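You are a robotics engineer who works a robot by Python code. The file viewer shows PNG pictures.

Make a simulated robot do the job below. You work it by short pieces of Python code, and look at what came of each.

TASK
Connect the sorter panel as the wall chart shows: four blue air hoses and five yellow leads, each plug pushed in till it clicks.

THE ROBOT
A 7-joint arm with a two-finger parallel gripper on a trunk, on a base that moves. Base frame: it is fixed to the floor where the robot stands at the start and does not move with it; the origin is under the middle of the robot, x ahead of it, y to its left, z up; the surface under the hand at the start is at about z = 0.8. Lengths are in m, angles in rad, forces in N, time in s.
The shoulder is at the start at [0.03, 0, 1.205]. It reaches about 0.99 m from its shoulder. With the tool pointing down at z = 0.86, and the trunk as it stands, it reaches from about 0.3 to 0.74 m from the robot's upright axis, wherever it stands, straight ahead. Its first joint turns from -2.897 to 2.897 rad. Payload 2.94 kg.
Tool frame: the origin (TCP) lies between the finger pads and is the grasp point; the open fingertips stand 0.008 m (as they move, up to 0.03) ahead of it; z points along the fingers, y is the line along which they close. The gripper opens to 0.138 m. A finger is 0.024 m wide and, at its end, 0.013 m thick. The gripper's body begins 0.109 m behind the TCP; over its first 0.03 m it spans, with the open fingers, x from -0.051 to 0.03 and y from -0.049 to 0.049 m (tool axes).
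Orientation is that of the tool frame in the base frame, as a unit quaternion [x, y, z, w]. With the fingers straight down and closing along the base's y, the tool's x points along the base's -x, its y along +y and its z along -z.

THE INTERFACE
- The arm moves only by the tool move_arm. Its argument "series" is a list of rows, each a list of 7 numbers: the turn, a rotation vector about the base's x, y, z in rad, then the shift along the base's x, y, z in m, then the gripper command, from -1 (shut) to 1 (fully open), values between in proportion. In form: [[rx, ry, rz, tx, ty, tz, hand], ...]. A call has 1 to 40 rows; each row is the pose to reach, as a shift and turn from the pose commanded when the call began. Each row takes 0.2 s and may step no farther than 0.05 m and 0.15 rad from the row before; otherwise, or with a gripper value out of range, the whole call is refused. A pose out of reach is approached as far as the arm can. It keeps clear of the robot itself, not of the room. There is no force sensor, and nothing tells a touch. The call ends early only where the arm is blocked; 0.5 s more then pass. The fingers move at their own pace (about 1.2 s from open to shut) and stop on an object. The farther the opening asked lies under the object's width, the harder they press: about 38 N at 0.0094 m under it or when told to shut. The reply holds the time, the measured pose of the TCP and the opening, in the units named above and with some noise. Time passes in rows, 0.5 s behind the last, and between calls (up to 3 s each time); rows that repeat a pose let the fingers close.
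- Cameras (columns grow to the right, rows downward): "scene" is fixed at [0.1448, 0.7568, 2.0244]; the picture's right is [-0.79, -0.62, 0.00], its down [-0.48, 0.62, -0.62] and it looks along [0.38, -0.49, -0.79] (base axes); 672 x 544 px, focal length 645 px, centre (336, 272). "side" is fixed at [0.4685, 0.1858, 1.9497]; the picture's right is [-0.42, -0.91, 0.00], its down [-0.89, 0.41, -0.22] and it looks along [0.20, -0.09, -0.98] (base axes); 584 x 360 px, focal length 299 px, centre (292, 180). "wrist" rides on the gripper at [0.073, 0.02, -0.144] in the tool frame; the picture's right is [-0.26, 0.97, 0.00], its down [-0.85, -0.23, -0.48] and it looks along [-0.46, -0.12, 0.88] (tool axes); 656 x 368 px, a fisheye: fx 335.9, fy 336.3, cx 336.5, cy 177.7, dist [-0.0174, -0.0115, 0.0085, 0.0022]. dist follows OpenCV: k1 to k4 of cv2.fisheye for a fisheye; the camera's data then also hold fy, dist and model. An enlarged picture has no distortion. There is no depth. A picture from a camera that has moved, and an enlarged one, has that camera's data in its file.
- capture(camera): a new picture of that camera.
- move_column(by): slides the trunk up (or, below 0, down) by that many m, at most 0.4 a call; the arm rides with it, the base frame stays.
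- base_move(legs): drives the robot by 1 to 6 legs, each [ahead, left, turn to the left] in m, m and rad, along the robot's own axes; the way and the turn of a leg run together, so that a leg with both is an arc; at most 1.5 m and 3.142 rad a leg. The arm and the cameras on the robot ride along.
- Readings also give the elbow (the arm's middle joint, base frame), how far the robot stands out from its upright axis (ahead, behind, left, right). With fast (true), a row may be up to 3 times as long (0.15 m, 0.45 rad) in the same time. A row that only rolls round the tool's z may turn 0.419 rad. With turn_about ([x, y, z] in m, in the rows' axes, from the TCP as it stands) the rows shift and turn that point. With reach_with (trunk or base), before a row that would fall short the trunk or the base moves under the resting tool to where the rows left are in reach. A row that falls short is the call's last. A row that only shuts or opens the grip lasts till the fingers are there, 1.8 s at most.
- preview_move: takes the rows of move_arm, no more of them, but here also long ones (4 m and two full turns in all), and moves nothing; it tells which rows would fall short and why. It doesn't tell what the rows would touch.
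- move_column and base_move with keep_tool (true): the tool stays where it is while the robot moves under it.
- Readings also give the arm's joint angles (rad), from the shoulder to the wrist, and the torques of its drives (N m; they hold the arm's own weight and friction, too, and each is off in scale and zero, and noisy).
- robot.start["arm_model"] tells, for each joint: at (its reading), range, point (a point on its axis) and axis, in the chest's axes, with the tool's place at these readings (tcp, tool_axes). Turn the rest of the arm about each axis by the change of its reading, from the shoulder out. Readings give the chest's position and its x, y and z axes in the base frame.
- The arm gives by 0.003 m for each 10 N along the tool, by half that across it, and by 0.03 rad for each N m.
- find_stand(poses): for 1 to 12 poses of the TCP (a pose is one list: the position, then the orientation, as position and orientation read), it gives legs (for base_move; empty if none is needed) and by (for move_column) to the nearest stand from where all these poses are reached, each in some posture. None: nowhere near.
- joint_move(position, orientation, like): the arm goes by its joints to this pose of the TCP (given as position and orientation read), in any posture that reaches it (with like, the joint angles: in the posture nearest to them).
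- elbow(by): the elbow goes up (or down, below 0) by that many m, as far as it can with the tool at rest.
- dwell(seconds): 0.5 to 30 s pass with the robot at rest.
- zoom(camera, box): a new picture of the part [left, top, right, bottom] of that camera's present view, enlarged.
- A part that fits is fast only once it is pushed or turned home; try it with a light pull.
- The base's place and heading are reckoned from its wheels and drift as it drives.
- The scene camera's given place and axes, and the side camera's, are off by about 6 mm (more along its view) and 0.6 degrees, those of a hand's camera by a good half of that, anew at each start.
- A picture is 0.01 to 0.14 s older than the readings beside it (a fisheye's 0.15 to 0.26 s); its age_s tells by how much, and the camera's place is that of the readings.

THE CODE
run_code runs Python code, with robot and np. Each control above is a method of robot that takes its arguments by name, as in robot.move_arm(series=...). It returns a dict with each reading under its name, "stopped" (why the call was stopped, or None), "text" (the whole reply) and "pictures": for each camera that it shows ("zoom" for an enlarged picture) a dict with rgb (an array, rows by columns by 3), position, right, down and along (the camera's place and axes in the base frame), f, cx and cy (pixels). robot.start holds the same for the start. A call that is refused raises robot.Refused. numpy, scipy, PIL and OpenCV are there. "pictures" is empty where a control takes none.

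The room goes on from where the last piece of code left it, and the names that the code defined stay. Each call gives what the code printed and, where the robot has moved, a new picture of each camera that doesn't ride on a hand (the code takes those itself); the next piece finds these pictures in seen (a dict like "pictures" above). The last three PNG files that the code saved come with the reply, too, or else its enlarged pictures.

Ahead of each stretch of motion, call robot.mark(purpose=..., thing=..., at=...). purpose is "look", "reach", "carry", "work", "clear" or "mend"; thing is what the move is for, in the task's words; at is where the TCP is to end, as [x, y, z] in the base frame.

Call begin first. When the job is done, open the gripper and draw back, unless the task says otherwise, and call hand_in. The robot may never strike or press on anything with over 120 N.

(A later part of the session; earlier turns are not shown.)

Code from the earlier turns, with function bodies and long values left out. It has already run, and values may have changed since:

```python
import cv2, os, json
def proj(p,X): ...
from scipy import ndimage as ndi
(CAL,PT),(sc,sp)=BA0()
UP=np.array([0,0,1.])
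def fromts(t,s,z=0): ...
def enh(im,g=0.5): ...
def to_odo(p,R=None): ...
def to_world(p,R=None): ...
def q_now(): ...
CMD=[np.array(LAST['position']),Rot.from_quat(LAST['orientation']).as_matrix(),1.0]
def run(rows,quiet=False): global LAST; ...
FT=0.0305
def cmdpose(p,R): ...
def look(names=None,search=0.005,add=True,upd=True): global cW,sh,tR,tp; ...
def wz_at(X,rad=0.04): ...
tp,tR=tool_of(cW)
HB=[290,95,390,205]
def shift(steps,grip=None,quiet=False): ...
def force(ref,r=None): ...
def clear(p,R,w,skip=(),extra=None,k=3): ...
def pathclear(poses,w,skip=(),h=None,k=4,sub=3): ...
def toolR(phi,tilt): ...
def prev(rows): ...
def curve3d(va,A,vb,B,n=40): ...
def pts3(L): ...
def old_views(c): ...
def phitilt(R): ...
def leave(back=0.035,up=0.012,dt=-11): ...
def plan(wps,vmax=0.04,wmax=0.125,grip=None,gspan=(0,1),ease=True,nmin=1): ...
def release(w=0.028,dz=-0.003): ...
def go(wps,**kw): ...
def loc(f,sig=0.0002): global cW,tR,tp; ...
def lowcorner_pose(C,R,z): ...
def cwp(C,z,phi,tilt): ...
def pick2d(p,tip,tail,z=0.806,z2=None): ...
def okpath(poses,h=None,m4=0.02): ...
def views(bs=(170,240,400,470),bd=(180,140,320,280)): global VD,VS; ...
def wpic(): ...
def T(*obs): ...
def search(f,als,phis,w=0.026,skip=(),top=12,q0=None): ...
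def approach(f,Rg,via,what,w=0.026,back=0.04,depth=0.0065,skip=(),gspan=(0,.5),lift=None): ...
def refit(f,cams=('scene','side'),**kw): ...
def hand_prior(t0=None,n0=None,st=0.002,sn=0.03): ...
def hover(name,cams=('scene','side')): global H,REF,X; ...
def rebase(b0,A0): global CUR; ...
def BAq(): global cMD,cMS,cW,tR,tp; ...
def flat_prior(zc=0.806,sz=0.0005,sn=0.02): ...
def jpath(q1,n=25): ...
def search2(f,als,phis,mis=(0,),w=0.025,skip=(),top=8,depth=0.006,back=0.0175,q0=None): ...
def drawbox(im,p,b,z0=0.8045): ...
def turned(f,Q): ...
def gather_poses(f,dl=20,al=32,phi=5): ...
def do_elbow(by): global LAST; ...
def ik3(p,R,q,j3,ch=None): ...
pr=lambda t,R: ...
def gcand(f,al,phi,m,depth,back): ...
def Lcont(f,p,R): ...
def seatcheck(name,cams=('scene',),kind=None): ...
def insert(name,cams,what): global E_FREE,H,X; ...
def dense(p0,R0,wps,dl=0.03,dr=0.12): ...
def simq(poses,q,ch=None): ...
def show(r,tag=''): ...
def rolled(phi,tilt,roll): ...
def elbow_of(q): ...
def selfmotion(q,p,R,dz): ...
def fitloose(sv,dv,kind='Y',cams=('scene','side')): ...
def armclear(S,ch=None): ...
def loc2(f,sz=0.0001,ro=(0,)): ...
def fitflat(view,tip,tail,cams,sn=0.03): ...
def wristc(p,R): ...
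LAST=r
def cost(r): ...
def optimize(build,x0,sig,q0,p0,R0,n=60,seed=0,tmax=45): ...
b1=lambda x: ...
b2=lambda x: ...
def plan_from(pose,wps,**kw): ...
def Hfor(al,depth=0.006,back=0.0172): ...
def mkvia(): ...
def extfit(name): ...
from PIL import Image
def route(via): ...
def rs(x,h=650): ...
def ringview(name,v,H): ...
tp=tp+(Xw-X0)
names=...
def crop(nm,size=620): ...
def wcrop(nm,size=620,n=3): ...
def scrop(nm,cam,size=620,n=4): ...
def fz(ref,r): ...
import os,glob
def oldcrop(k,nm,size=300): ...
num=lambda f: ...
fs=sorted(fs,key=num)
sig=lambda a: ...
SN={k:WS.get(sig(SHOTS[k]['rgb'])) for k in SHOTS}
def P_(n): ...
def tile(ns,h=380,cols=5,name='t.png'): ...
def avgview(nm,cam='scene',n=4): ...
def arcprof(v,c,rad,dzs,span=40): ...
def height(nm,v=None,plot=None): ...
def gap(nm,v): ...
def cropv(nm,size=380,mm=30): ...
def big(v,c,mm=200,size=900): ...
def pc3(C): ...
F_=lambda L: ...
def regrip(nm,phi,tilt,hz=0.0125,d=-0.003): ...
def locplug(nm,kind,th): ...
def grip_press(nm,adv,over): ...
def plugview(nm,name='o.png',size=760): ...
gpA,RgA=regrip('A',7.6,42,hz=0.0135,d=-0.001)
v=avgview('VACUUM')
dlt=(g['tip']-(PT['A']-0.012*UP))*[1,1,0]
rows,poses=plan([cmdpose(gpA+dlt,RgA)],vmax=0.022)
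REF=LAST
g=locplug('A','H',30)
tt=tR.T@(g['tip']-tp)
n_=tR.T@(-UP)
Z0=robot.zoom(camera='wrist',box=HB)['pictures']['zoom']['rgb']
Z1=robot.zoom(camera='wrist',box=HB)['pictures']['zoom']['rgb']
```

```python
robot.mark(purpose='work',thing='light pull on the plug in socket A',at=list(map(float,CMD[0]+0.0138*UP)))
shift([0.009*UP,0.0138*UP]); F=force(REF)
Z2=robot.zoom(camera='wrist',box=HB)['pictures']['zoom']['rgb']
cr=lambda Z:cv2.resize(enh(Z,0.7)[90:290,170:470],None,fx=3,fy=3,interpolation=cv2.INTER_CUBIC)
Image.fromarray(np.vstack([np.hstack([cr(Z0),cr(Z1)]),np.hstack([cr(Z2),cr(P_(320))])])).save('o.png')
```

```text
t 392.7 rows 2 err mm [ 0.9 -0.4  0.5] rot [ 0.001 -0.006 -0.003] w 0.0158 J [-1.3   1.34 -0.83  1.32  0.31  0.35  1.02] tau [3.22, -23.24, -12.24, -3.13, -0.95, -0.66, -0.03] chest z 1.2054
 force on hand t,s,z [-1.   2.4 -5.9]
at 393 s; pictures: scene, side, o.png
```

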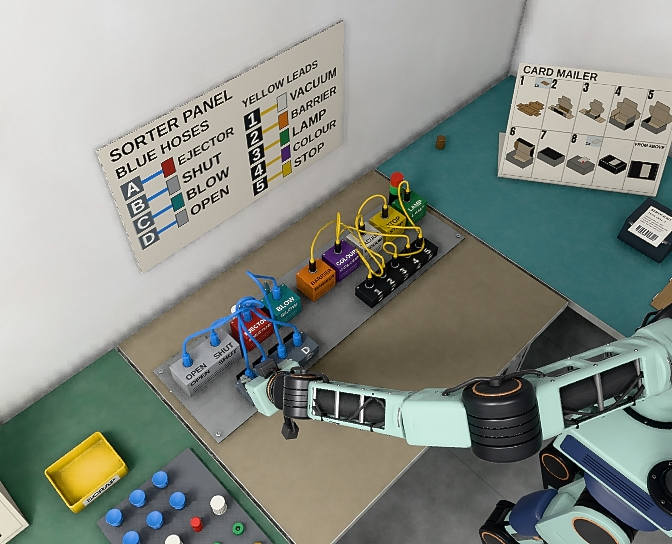

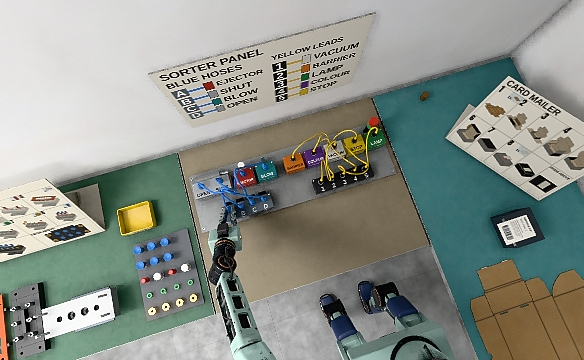

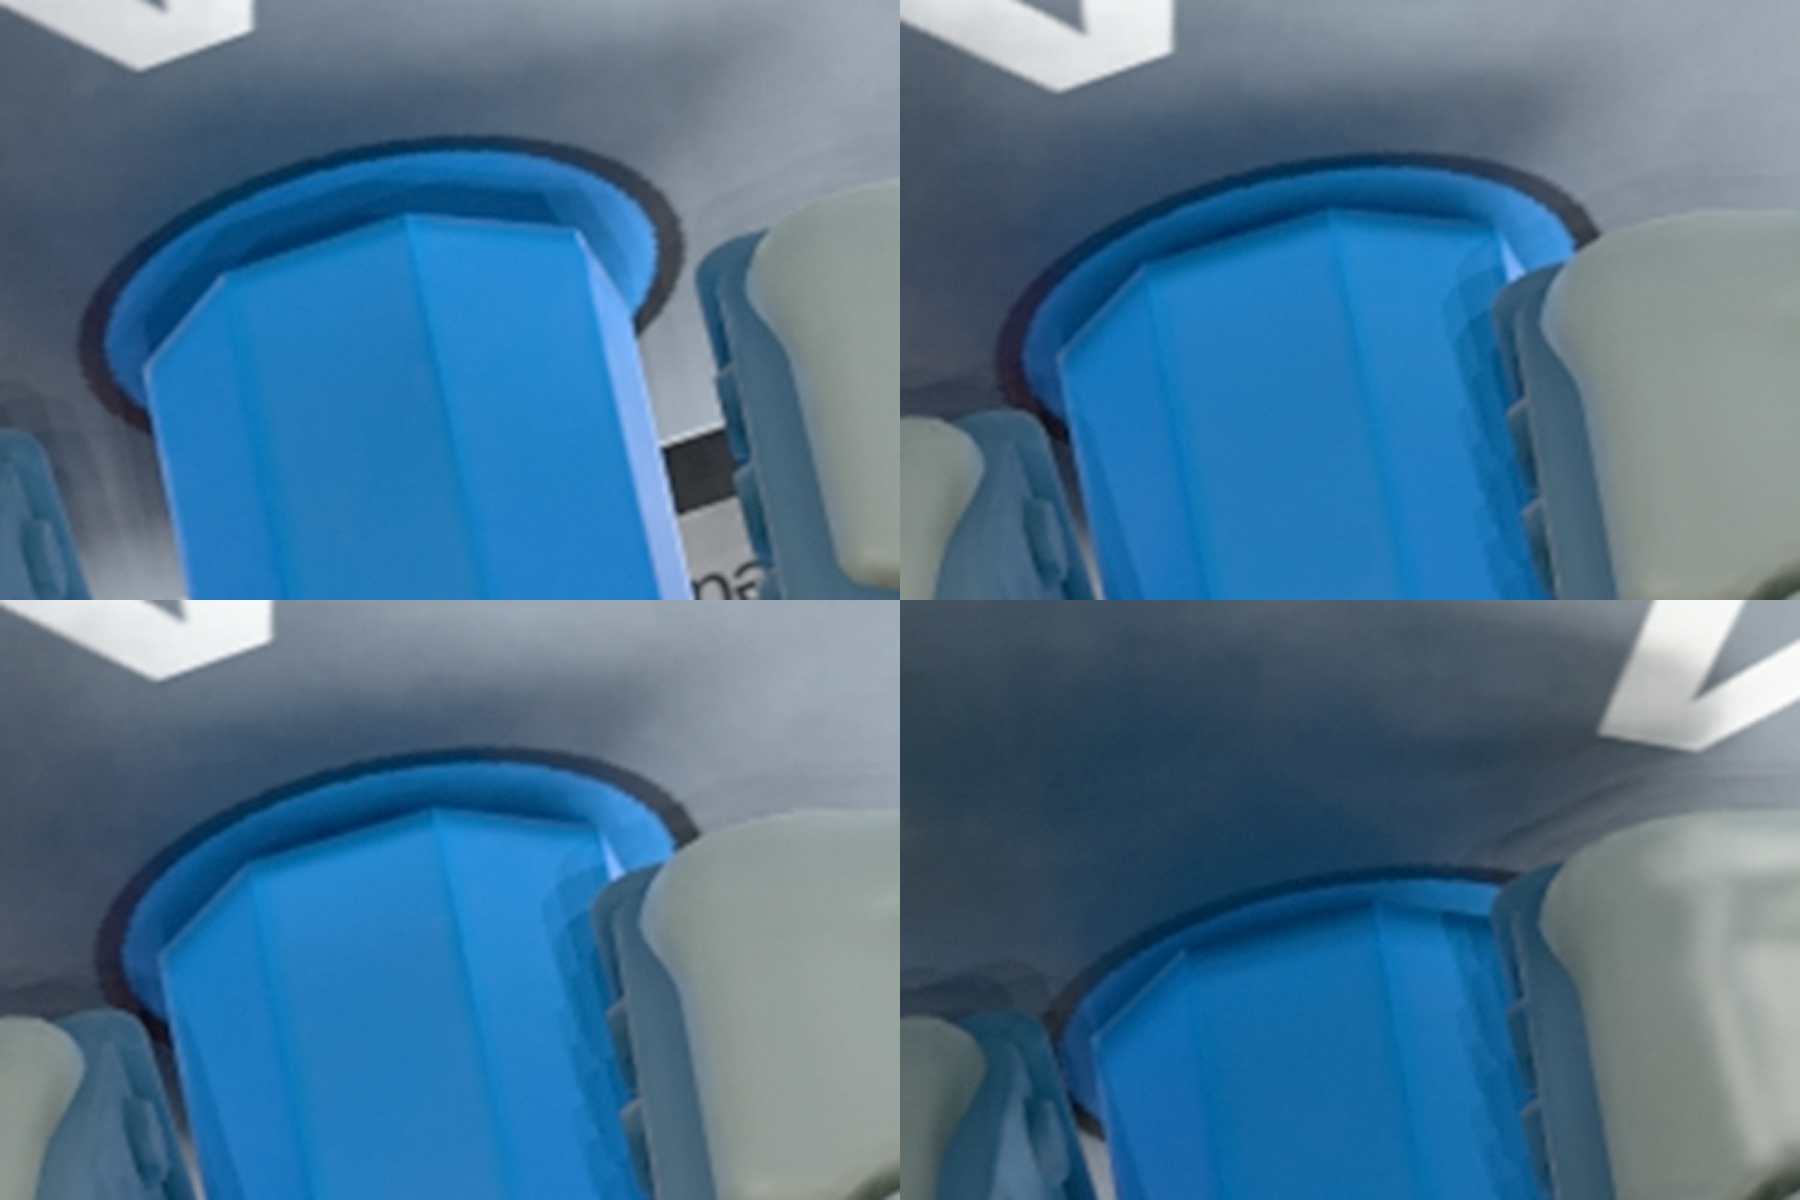

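```python
cand=[]
for k in range(5,75):
    n0,n1=SN.get(k),SN.get(k+1)
    if n0 is None or n1 is None: continue
    for f in fs:
        if n0<num(f)<n1 and 'zoom' in f and Image.open(f).size==(656,656):
            a=P_(num(f)).astype(float); dd=np.abs(cv2.resize(a[300:,480:],(20,40),interpolation=cv2.INTER_AREA)-cv2.resize(Z2.astype(float)[300:,480:],(20,40),interpolation=cv2.INTER_AREA)).mean()
            px=a[330:380,300:340].mean((0,1)); top=a[120:150,280:320].mean((0,1))
            if dd<45 and px[2]>px[0]+60: cand.append((k,num(f),round(dd)))
print(cand)
L=[]
for k,n_,_ in cand:
    x=cv2.resize(enh(P_(n_),0.7)[90:300,170:470],None,fx=1.05,fy=1.05,interpolation=cv2.INTER_CUBIC).copy(); cv2.putText(x,'%d/%d'%(k,n_),(4,20),0,0.7,(255,0,0),2); L.append(x)
while len(L)%6: L.append(np.zeros_like(L[0]))
Image.fromarray(np.vstack([np.hstack(L[i:i+6]) for i in range(0,len(L),6)])[:1990]).save('o.png')
```

```text
[(8, 205, 44), (9, 213, 35), (10, 223, 31), (10, 228, 34), (11, 234, 34), (11, 238, 39), (12, 246, 30), (13, 267, 36), (14, 279, 37), (15, 289, 34), (15, 293, 26), (15, 294, 36), (16, 303, 37), (16, 307, 22), (17, 316, 33), (17, 320, 26), (18, 327, 33), (18, 331, 23), (21, 355, 43), (28, 427, 23), (29, 439, 21), (30, 443, 44), (30, 444, 30), (30, 449, 22), (31, 452, 44), (31, 453, 30), (31, 458, 20), (32, 470, 34), (33, 485, 36), (34, 500, 23), (35, 509, 44), (35, 511, 20), (36, 521, 39), (36, 524, 24), (37, 530, 31), (37, 533, 20), (38, 537, 30), (38, 540, 25), (39, 549, 39), (39, 563, 44), (41, 584, 42), (45, 623, 42), (46, 632, 43), (47, 640, 38), (49, 677, 43), (50, 690, 38), (51, 700, 43), (52, 718, 33), (53, 736, 10), (54, 745, 45), (54, 746, 10), (55, 755, 9), (56, 763, 40), (56, 765, 10), (57, 773, 29), (57, 775, 8), (58, 781, 30), (58, 783, 11), (60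, 803, 40), (62, 824, 43), (63, 833, 37), (64, 839, 37), (64, 840, 37), (65, 845, 36), (65, 846, 40), (67, 878, 16), (68, 887, 28), (69, 899, 38), (70, 903, 33), (70, 905, 36), (71, 908, 32), (71, 911, 33)]
at 393 s; pictures: o.png
```

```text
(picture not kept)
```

```python
S1={nm:scrop(nm,'side',size=600) for nm in ('A','B','C')}; S2={nm:scrop(nm,'scene',size=600) for nm in ('A','B','C')}
Image.fromarray(np.vstack([np.hstack([S1[k][0] for k in S1]),np.hstack([S2[k][0] for k in S2])])).save('all.png')
```

```text
at 393 s; pictures: all.png
```

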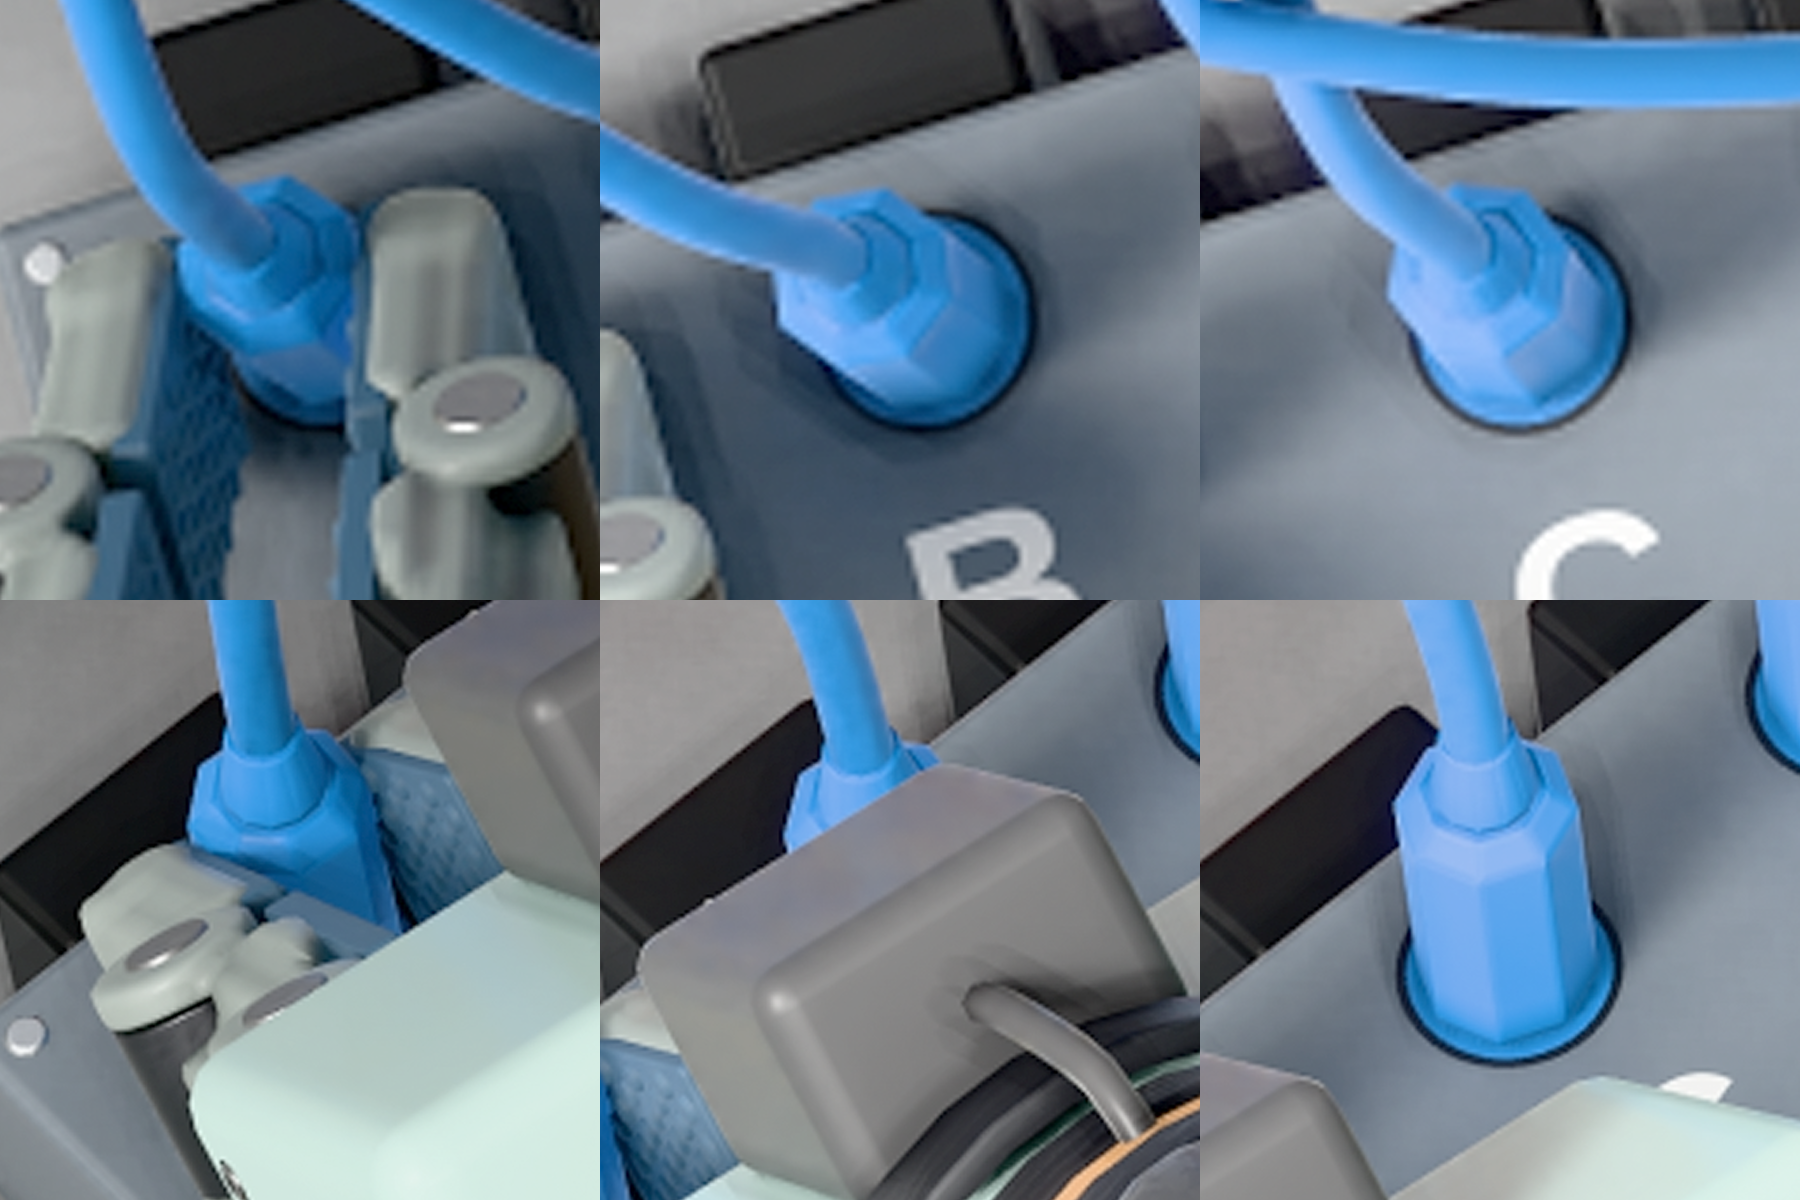

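```python
look(add=False)
def wgap(nm,v):
    """apparent height of the plug's lower edge over the ring, both fitted in the one picture"""
    from scipy.optimize import minimize
    blue=names.index(nm)<8; G=ndi.gaussian_filter(v['rgb'].astype(np.float32)[...,2] if blue else v['rgb'].astype(np.float32).sum(2),1.0); d=v['position']-PT[nm]; a0=np.arctan2(d[1],d[0]); Ld=np.array([np.cos(a0),np.sin(a0),0]); Yd=np.cross(UP,Ld)
    def samp(P): uv=proj(v,P).astype(np.float32); return cv2.remap(G,uv[None,:,0],uv[None,:,1],cv2.INTER_LINEAR)[0]
    a=a0+np.radians(np.linspace(-75,75,76)); U=np.c_[np.cos(a),np.sin(a),0*a]; Rr=0.0100 if blue else 0.0094
    def ring(x): c=PT[nm]+x[0]*1e-3*Yd+x[1]*1e-3*UP; return -np.mean(np.sort(samp(c+(Rr-0.0004)*U)-samp(c+(Rr+0.0004)*U))[10:])
    x=min(((ring((i,j)),(i,j)) for i in np.arange(-3,3.01,.2) for j in np.arange(-3,3.01,.1)))[1]; x=minimize(ring,x,method='Nelder-Mead',options=dict(initial_simplex=np.array([x,np.add(x,(.1,0)),np.add(x,(0,.05))]))).x
    c=PT[nm]+x[0]*1e-3*Yd+x[1]*1e-3*UP; a=a0+np.radians(np.linspace(-55,55,56)); best=None
    for th in np.radians(np.arange(0,45,2.5)):
        rr=0.0078/np.cos((a-th+np.pi/8)%(np.pi/4)-np.pi/8); P=c+rr[:,None]*np.c_[np.cos(a),np.sin(a),0*a]
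        for h in np.arange(-0.0005,0.0025,0.00005):
            s_=np.mean(samp(P+(h+0.0002)*UP)-samp(P+(h-0.0002)*UP))*(1 if blue else -1)
            if best is None or s_>best[0]: best=(s_,h,P+h*UP)
    im=enh(v['rgb'],0.7).copy(); u0=proj(v,c); ppm=v['f']/np.linalg.norm(d)/1000; s=450/(28*ppm); Mx=np.array([[s,0,225-s*u0[0]],[0,s,225-s*u0[1]]]); im=cv2.warpAffine(im,Mx,(450,450),flags=cv2.INTER_CUBIC)
    for u in np.r_[proj(v,c+Rr*U[::3]),proj(v,best[2][::3])]@Mx[:,:2].T+Mx[:,2]: cv2.circle(im,(int(u[0]),int(u[1])),1,(255,0,0),-1)
    print(nm,'elev',round(np.degrees(np.arcsin(d[2]/np.linalg.norm(d)))),'ring',x.round(2),round(-ring(x),1),'edge h',round(best[1]*1000,2),round(best[0],1)); return im
L=[wgap(nm,wz_at(PT[nm]+0.005*UP,0.028)) for nm in ('A','B','C','D')]
Image.fromarray(np.hstack(L)).save('all.png')
```

```text
shot 154 
 pnp [0. 0. 0. 0. 0. 0.] cost 0.0 true-cmd [0.6 0.7 0.1] [-0.3 -3.2 -0.6]
A elev 29 ring [-0.16  1.55] 92.5 edge h 0.6 52.7
B elev 27 ring [-0.41  1.43] 86.9 edge h 0.45 43.5
C elev 25 ring [-0.6   1.33] 149.1 edge h 0.5 63.4
D elev 22 ring [-0.76  1.23] 126.1 edge h 0.4 56.4
at 393 s; pictures: all.png
```

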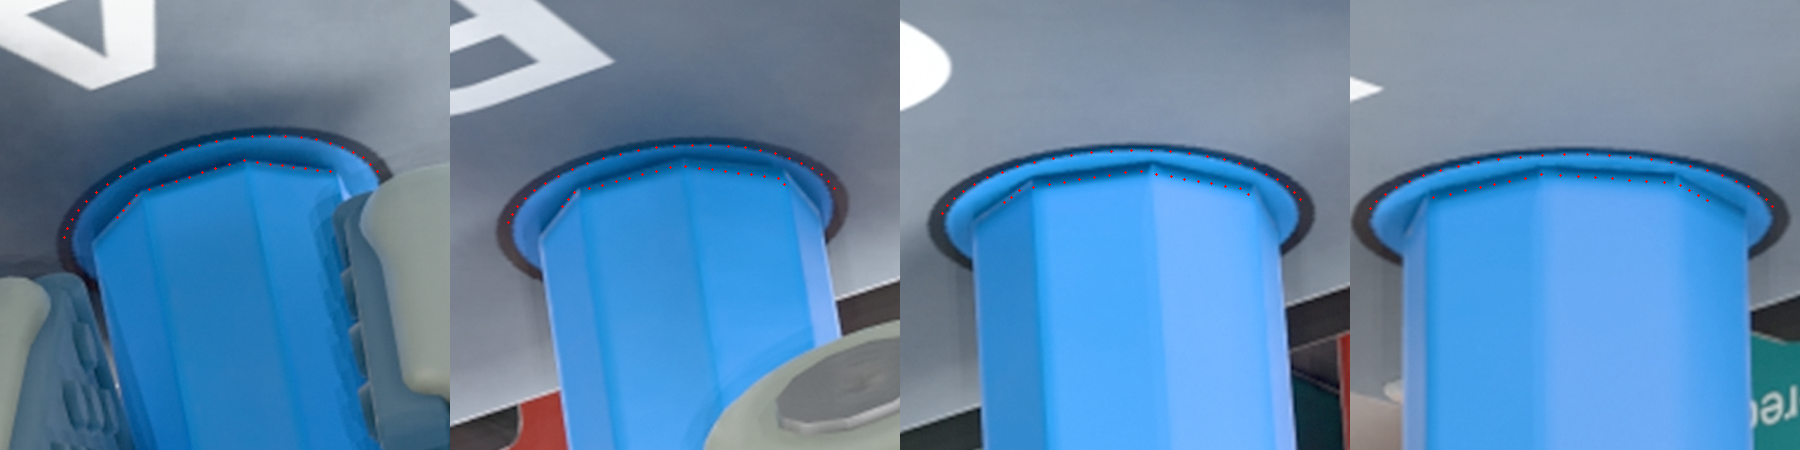

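```python
r=release(0.023,dz=-0.002); print(r['width'])
pc,Rc=to_world(CMD[0],CMD[1]); lv=leave(back=0.04,up=0.022,dt=-6)
end=(fromts(.48,.27,1.0),toolR(0,22))
rows,poses=plan([lv,end],grip=1.0,gspan=(0.5,1.0)); pathclear(poses[:5],0.023,skip=('PA',)); pathclear(poses[5:],0.138,skip=('PA',),k=2); print(clear(*end,0.138)); ok=okpath(poses); ok2=prev(rows); armclear(simq(poses,q_now())['S']); print([round(x[6],2) for x in rows])
look(add=False); im=wgap('A',wz_at(PT['A']+0.005*UP,0.028)); wpic()
```

```text
0.023
 clear [(7.0, 'MA', 'finger', 0), (9.9, 'PB', 'finger', 0), (11.5, 'cA', 'finger', 0), (18.7, 'cB', 'finger', 0)]
 clear [(31.7, 'c4', 'finger', 0), (33.6, 'PC', 'finger', 0)]
[(134.7, 'c4', 'finger'), (141.8, 'c3', 'finger'), (151.6, 'cB', 'finger')]
 rows 10 end J [-1.14  0.53 -0.6   2.06  0.18  0.33  0.5 ] margin [1.57 0.76 1.77 0.51 2.55 1.62 2.01] err 0.0 max step 0.13
 preview: every row is in reach
 arm clear (0.154, 'c4', 0) elbow [0.14 0.19] 1.5
[-0.67, -0.67, -0.67, -0.67, -0.67, -0.33, -0.0, 0.33, 0.67, 1.0]
shot 155 
 pnp [0. 0. 0. 0. 0. 0.] cost 0.0 true-cmd [1.1 0.6 0.8] [ 0.9 -5.  -2.5]
A elev 29 ring [-0.32  0.91] 88.1 edge h 0.7 53.2
at 394 s; pictures: scene, side, w.png
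```

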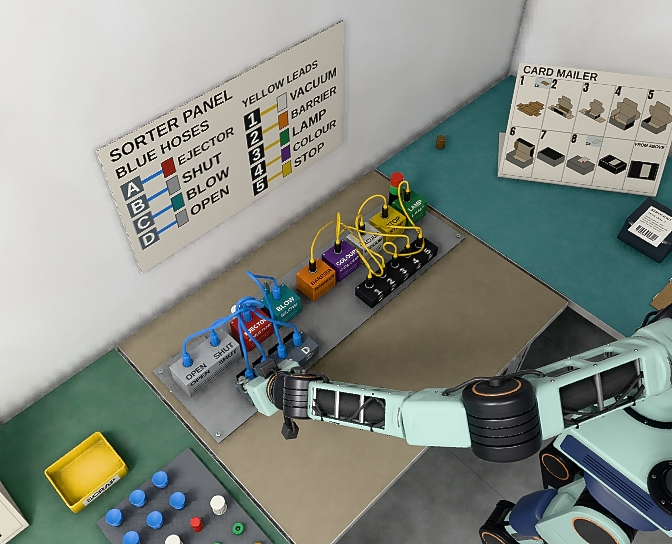

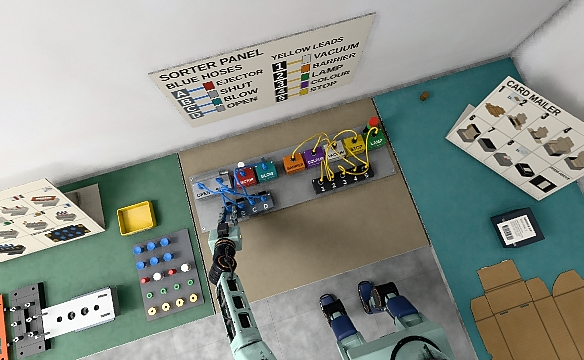

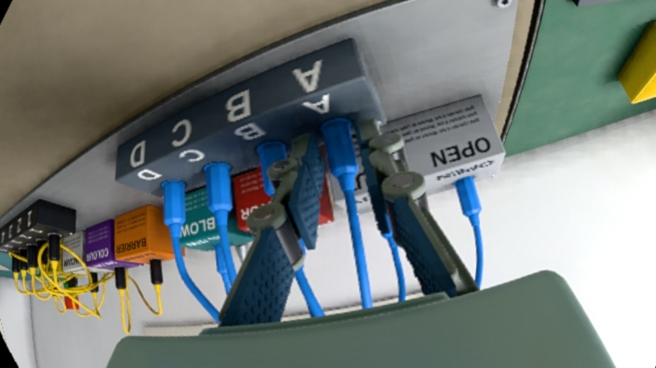

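```python
robot.mark(purpose='clear',thing='finished sorter panel',at=list(map(float,to_odo(end[0]))))
r=run(rows)
AV={nm:avgview(nm) for nm in names}
for nm in names:
    zr=height(nm,AV[nm])[0]; g_=gap(nm,AV[nm]); print(nm.ljust(8),'edge',np.round(g_,2),'ring',round(zr,2),'gap rel',round(g_[0]-zr+(1.4 if names.index(nm)<8 else -0.2),2))
L=[cropv(n_) for n_ in names[8:]+names[:8]]+[np.zeros((380,380,3),np.uint8)]*2
Image.fromarray(np.vstack([np.hstack(L[i:i+5]) for i in range(0,20,5)])).save('all.png')
```

```text
t 396.6 rows 10 err mm [-0.1 -0.3  0.1] rot [ 0.004 -0.008 -0.007] w 0.1378 J [-1.15  0.52 -0.61  2.07  0.17  0.32  0.52] tau [0.53, -12.28, -4.32, -4.98, -0.08, -0.37, 0.03] chest z 1.2064
A        edge [ 1.25 32.5   0.35] ring 1.4 gap rel 1.25
B        edge [-0.   30.    0.33] ring 1.45 gap rel -0.05
C        edge [ 0.25 12.5   0.52] ring 1.35 gap rel 0.3
D        edge [-0.1  27.5   0.51] ring 1.15 gap rel 0.15
OPEN     edge [-0.15 20.    0.49] ring 1.6 gap rel -0.35
SHUT     edge [-0.15  5.    0.54] ring 1.5 gap rel -0.25
EJECTOR  edge [-0.25 17.5   0.6 ] ring 1.5 gap rel -0.35
BLOW     edge [ 0.05 25.    0.67] ring 1.45 gap rel 0.0
n1       edge [-0.15 20.   22.1 ] ring -0.25 gap rel -0.1
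n2       edge [-0.2  20.   17.01] ring -0.4 gap rel -0.0
n3       edge [-0.   35.   12.53] ring -0.3 gap rel 0.1
n4       edge [-0.25  5.   14.26] ring -0.2 gap rel -0.25
n5       edge [-0.   15.   15.54] ring -0.25 gap rel 0.05
BARRIER  edge [-0.15 32.5  20.06] ring -0.15 gap rel -0.2
COLOUR   edge [-0.4  35.   17.73] ring -0.3 gap rel -0.3
VACUUM   edge [ 0.25 15.    7.89] ring -0.25 gap rel 0.3
STOP     edge [-0.25 35.   17.85] ring -0.1 gap rel -0.35
LAMP     edge [-0.4  17.5  19.97] ring -0.2 gap rel -0.4
at 397 s; pictures: scene, side, all.png
```

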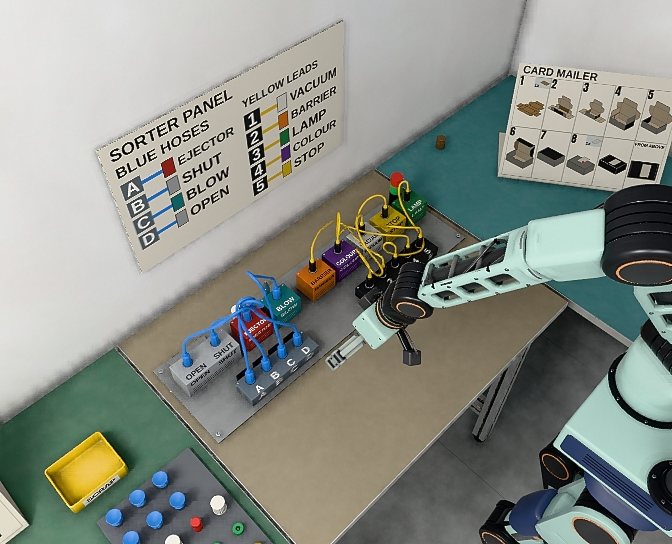

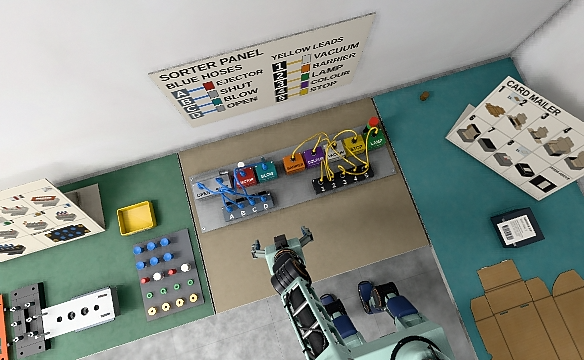

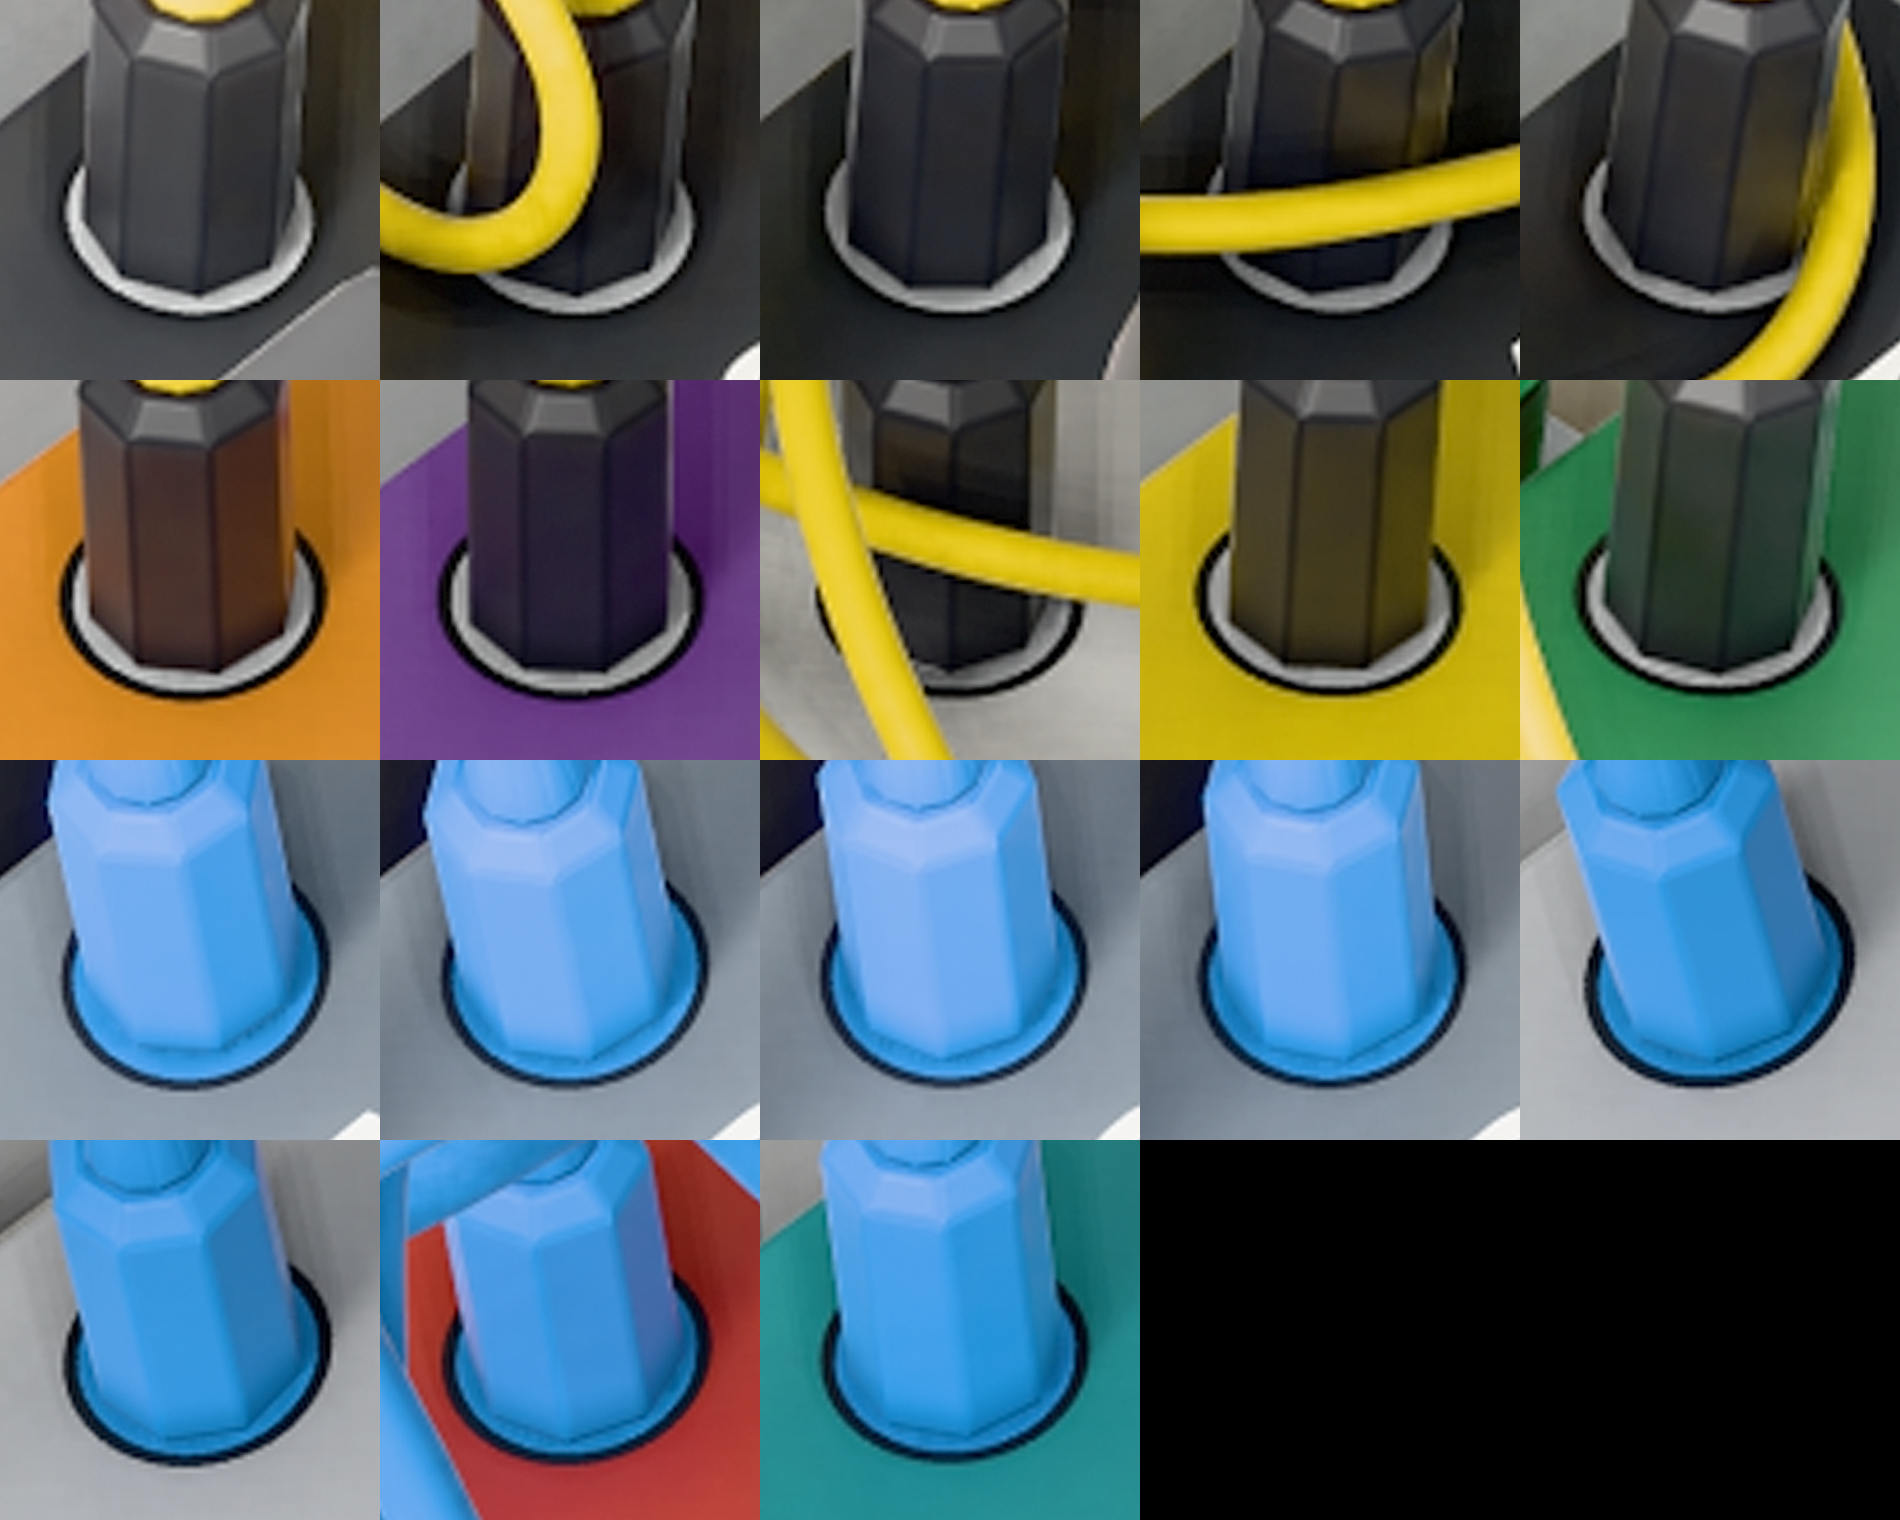

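```python
look(add=False)
def wavg(nm,n=3):
    vs=[wz_at(PT[nm]+0.005*UP,0.028) for _ in range(n)]; v=dict(vs[0]); v['rgb']=np.mean([x['rgb'] for x in vs],0).astype(np.uint8); return v
def u8(v): w=dict(v); w['rgb']=v['rgb'].astype(np.uint8); return w
VW={nm:wavg(nm) for nm in 'ABCD'}; VSd={nm:u8(avgview(nm,'side')) for nm in 'ABCD'}
rowsI=[np.hstack([wgap(nm,V[nm]) for nm in 'ABCD']) for V in (VW,{k:u8(AV[k]) for k in 'ABCD'},VSd)]
Image.fromarray(np.vstack(rowsI)).save('all.png')
```

```text
shot 156 
 pnp [0. 0. 0. 0. 0. 0.] cost 0.0 true-cmd [-0.6  0.2 -1. ] [ 2.6 -5.6 -7.8]
A elev 41 ring [-1.29 -2.97] 3.5 edge h 0.1 0.4
B elev 42 ring [ 2.1 -1.6] 138.9 edge h 0.85 22.5
C elev 44 ring [ 2.24 -1.28] 142.0 edge h 0.6 22.5
D elev 44 ring [ 2.3  -0.92] 145.2 edge h 0.55 19.0
A elev 60 ring [0.2 0.4] 162.7 edge h 1.45 10.5
B elev 59 ring [0.14 0.45] 154.4 edge h 0.4 7.2
C elev 58 ring [0.1  0.48] 153.7 edge h 0.35 11.3
D elev 58 ring [-0.06  0.16] 146.2 edge h 0.35 10.2
A elev 76 ring [-0.07  0.16] 90.4 edge h 2.45 1.4
B elev 78 ring [-0.    0.08] 108.8 edge h 2.45 1.4
C elev 79 ring [0.12 0.26] 113.9 edge h 2.45 1.5
D elev 80 ring [0.18 0.35] 116.3 edge h 2.4 1.5
at 397 s; pictures: all.png
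```

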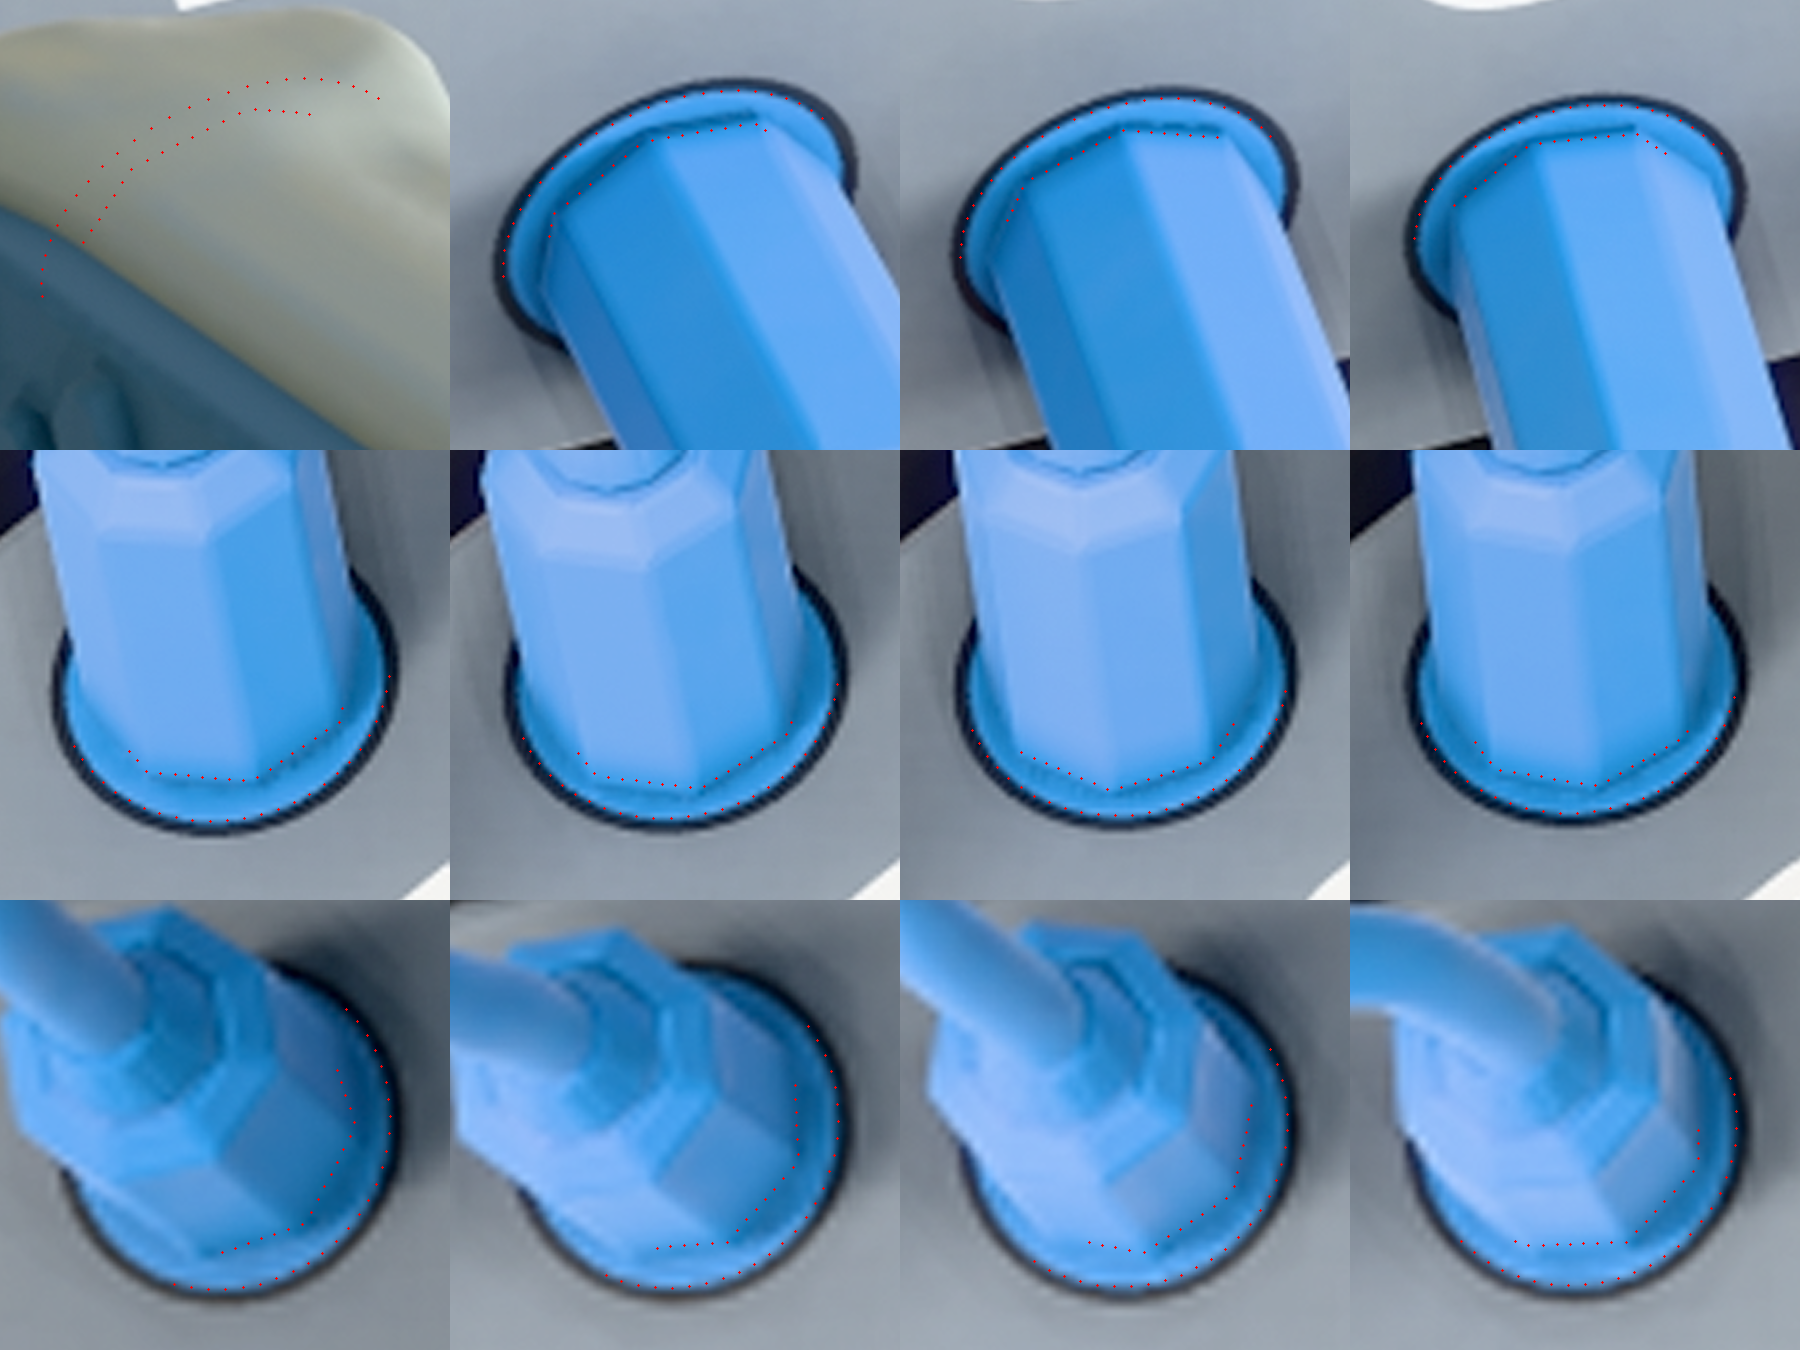

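```python
fs=sorted(glob.glob('pics/*.png'),key=num)
nowS=AV['A']['rgb']; nowD=avgview('A','side')['rgb']
def similar(ref,lo,hi):
    out=[]
    for f in fs:
        if lo<=num(f)<=hi and 'zoom' in f and Image.open(f).size==ref.shape[1::-1]:
            a=np.array(Image.open(f).convert('RGB')).astype(float)
            if np.abs(a[::8,::8]-ref[::8,::8]).mean()<9: out.append((num(f),a))
    return out
oS=similar(nowS,1600,1830); oD=similar(nowD,1600,1830); print([k for k,_ in oS],[k for k,_ in oD])
bS=np.mean([a for _,a in oS],0); bD=np.mean([a for _,a in oD],0)
def cmp(b,n,box,s):
    c=lambda x:cv2.resize(x[box[1]:box[3],box[0]:box[2]].astype(np.float32),None,fx=s,fy=s,interpolation=cv2.INTER_CUBIC)
    return np.hstack([c(b),c(n),128+4*(c(n)*b.mean()/n.mean()-c(b))]).clip(0,255).astype(np.uint8)
i1=cmp(bS,nowS,(210,160,420,440),3); i2=cmp(bD,nowD,(235,95,385,235),4.2)
Image.fromarray(np.vstack([i1,i2[:,:i1.shape[1]]])).save('all.png')
```

```text
[1625, 1627, 1665, 1666, 1723, 1724, 1725, 1726, 1755, 1756, 1757, 1758] [1626, 1628]
at 397 s; pictures: all.png
```

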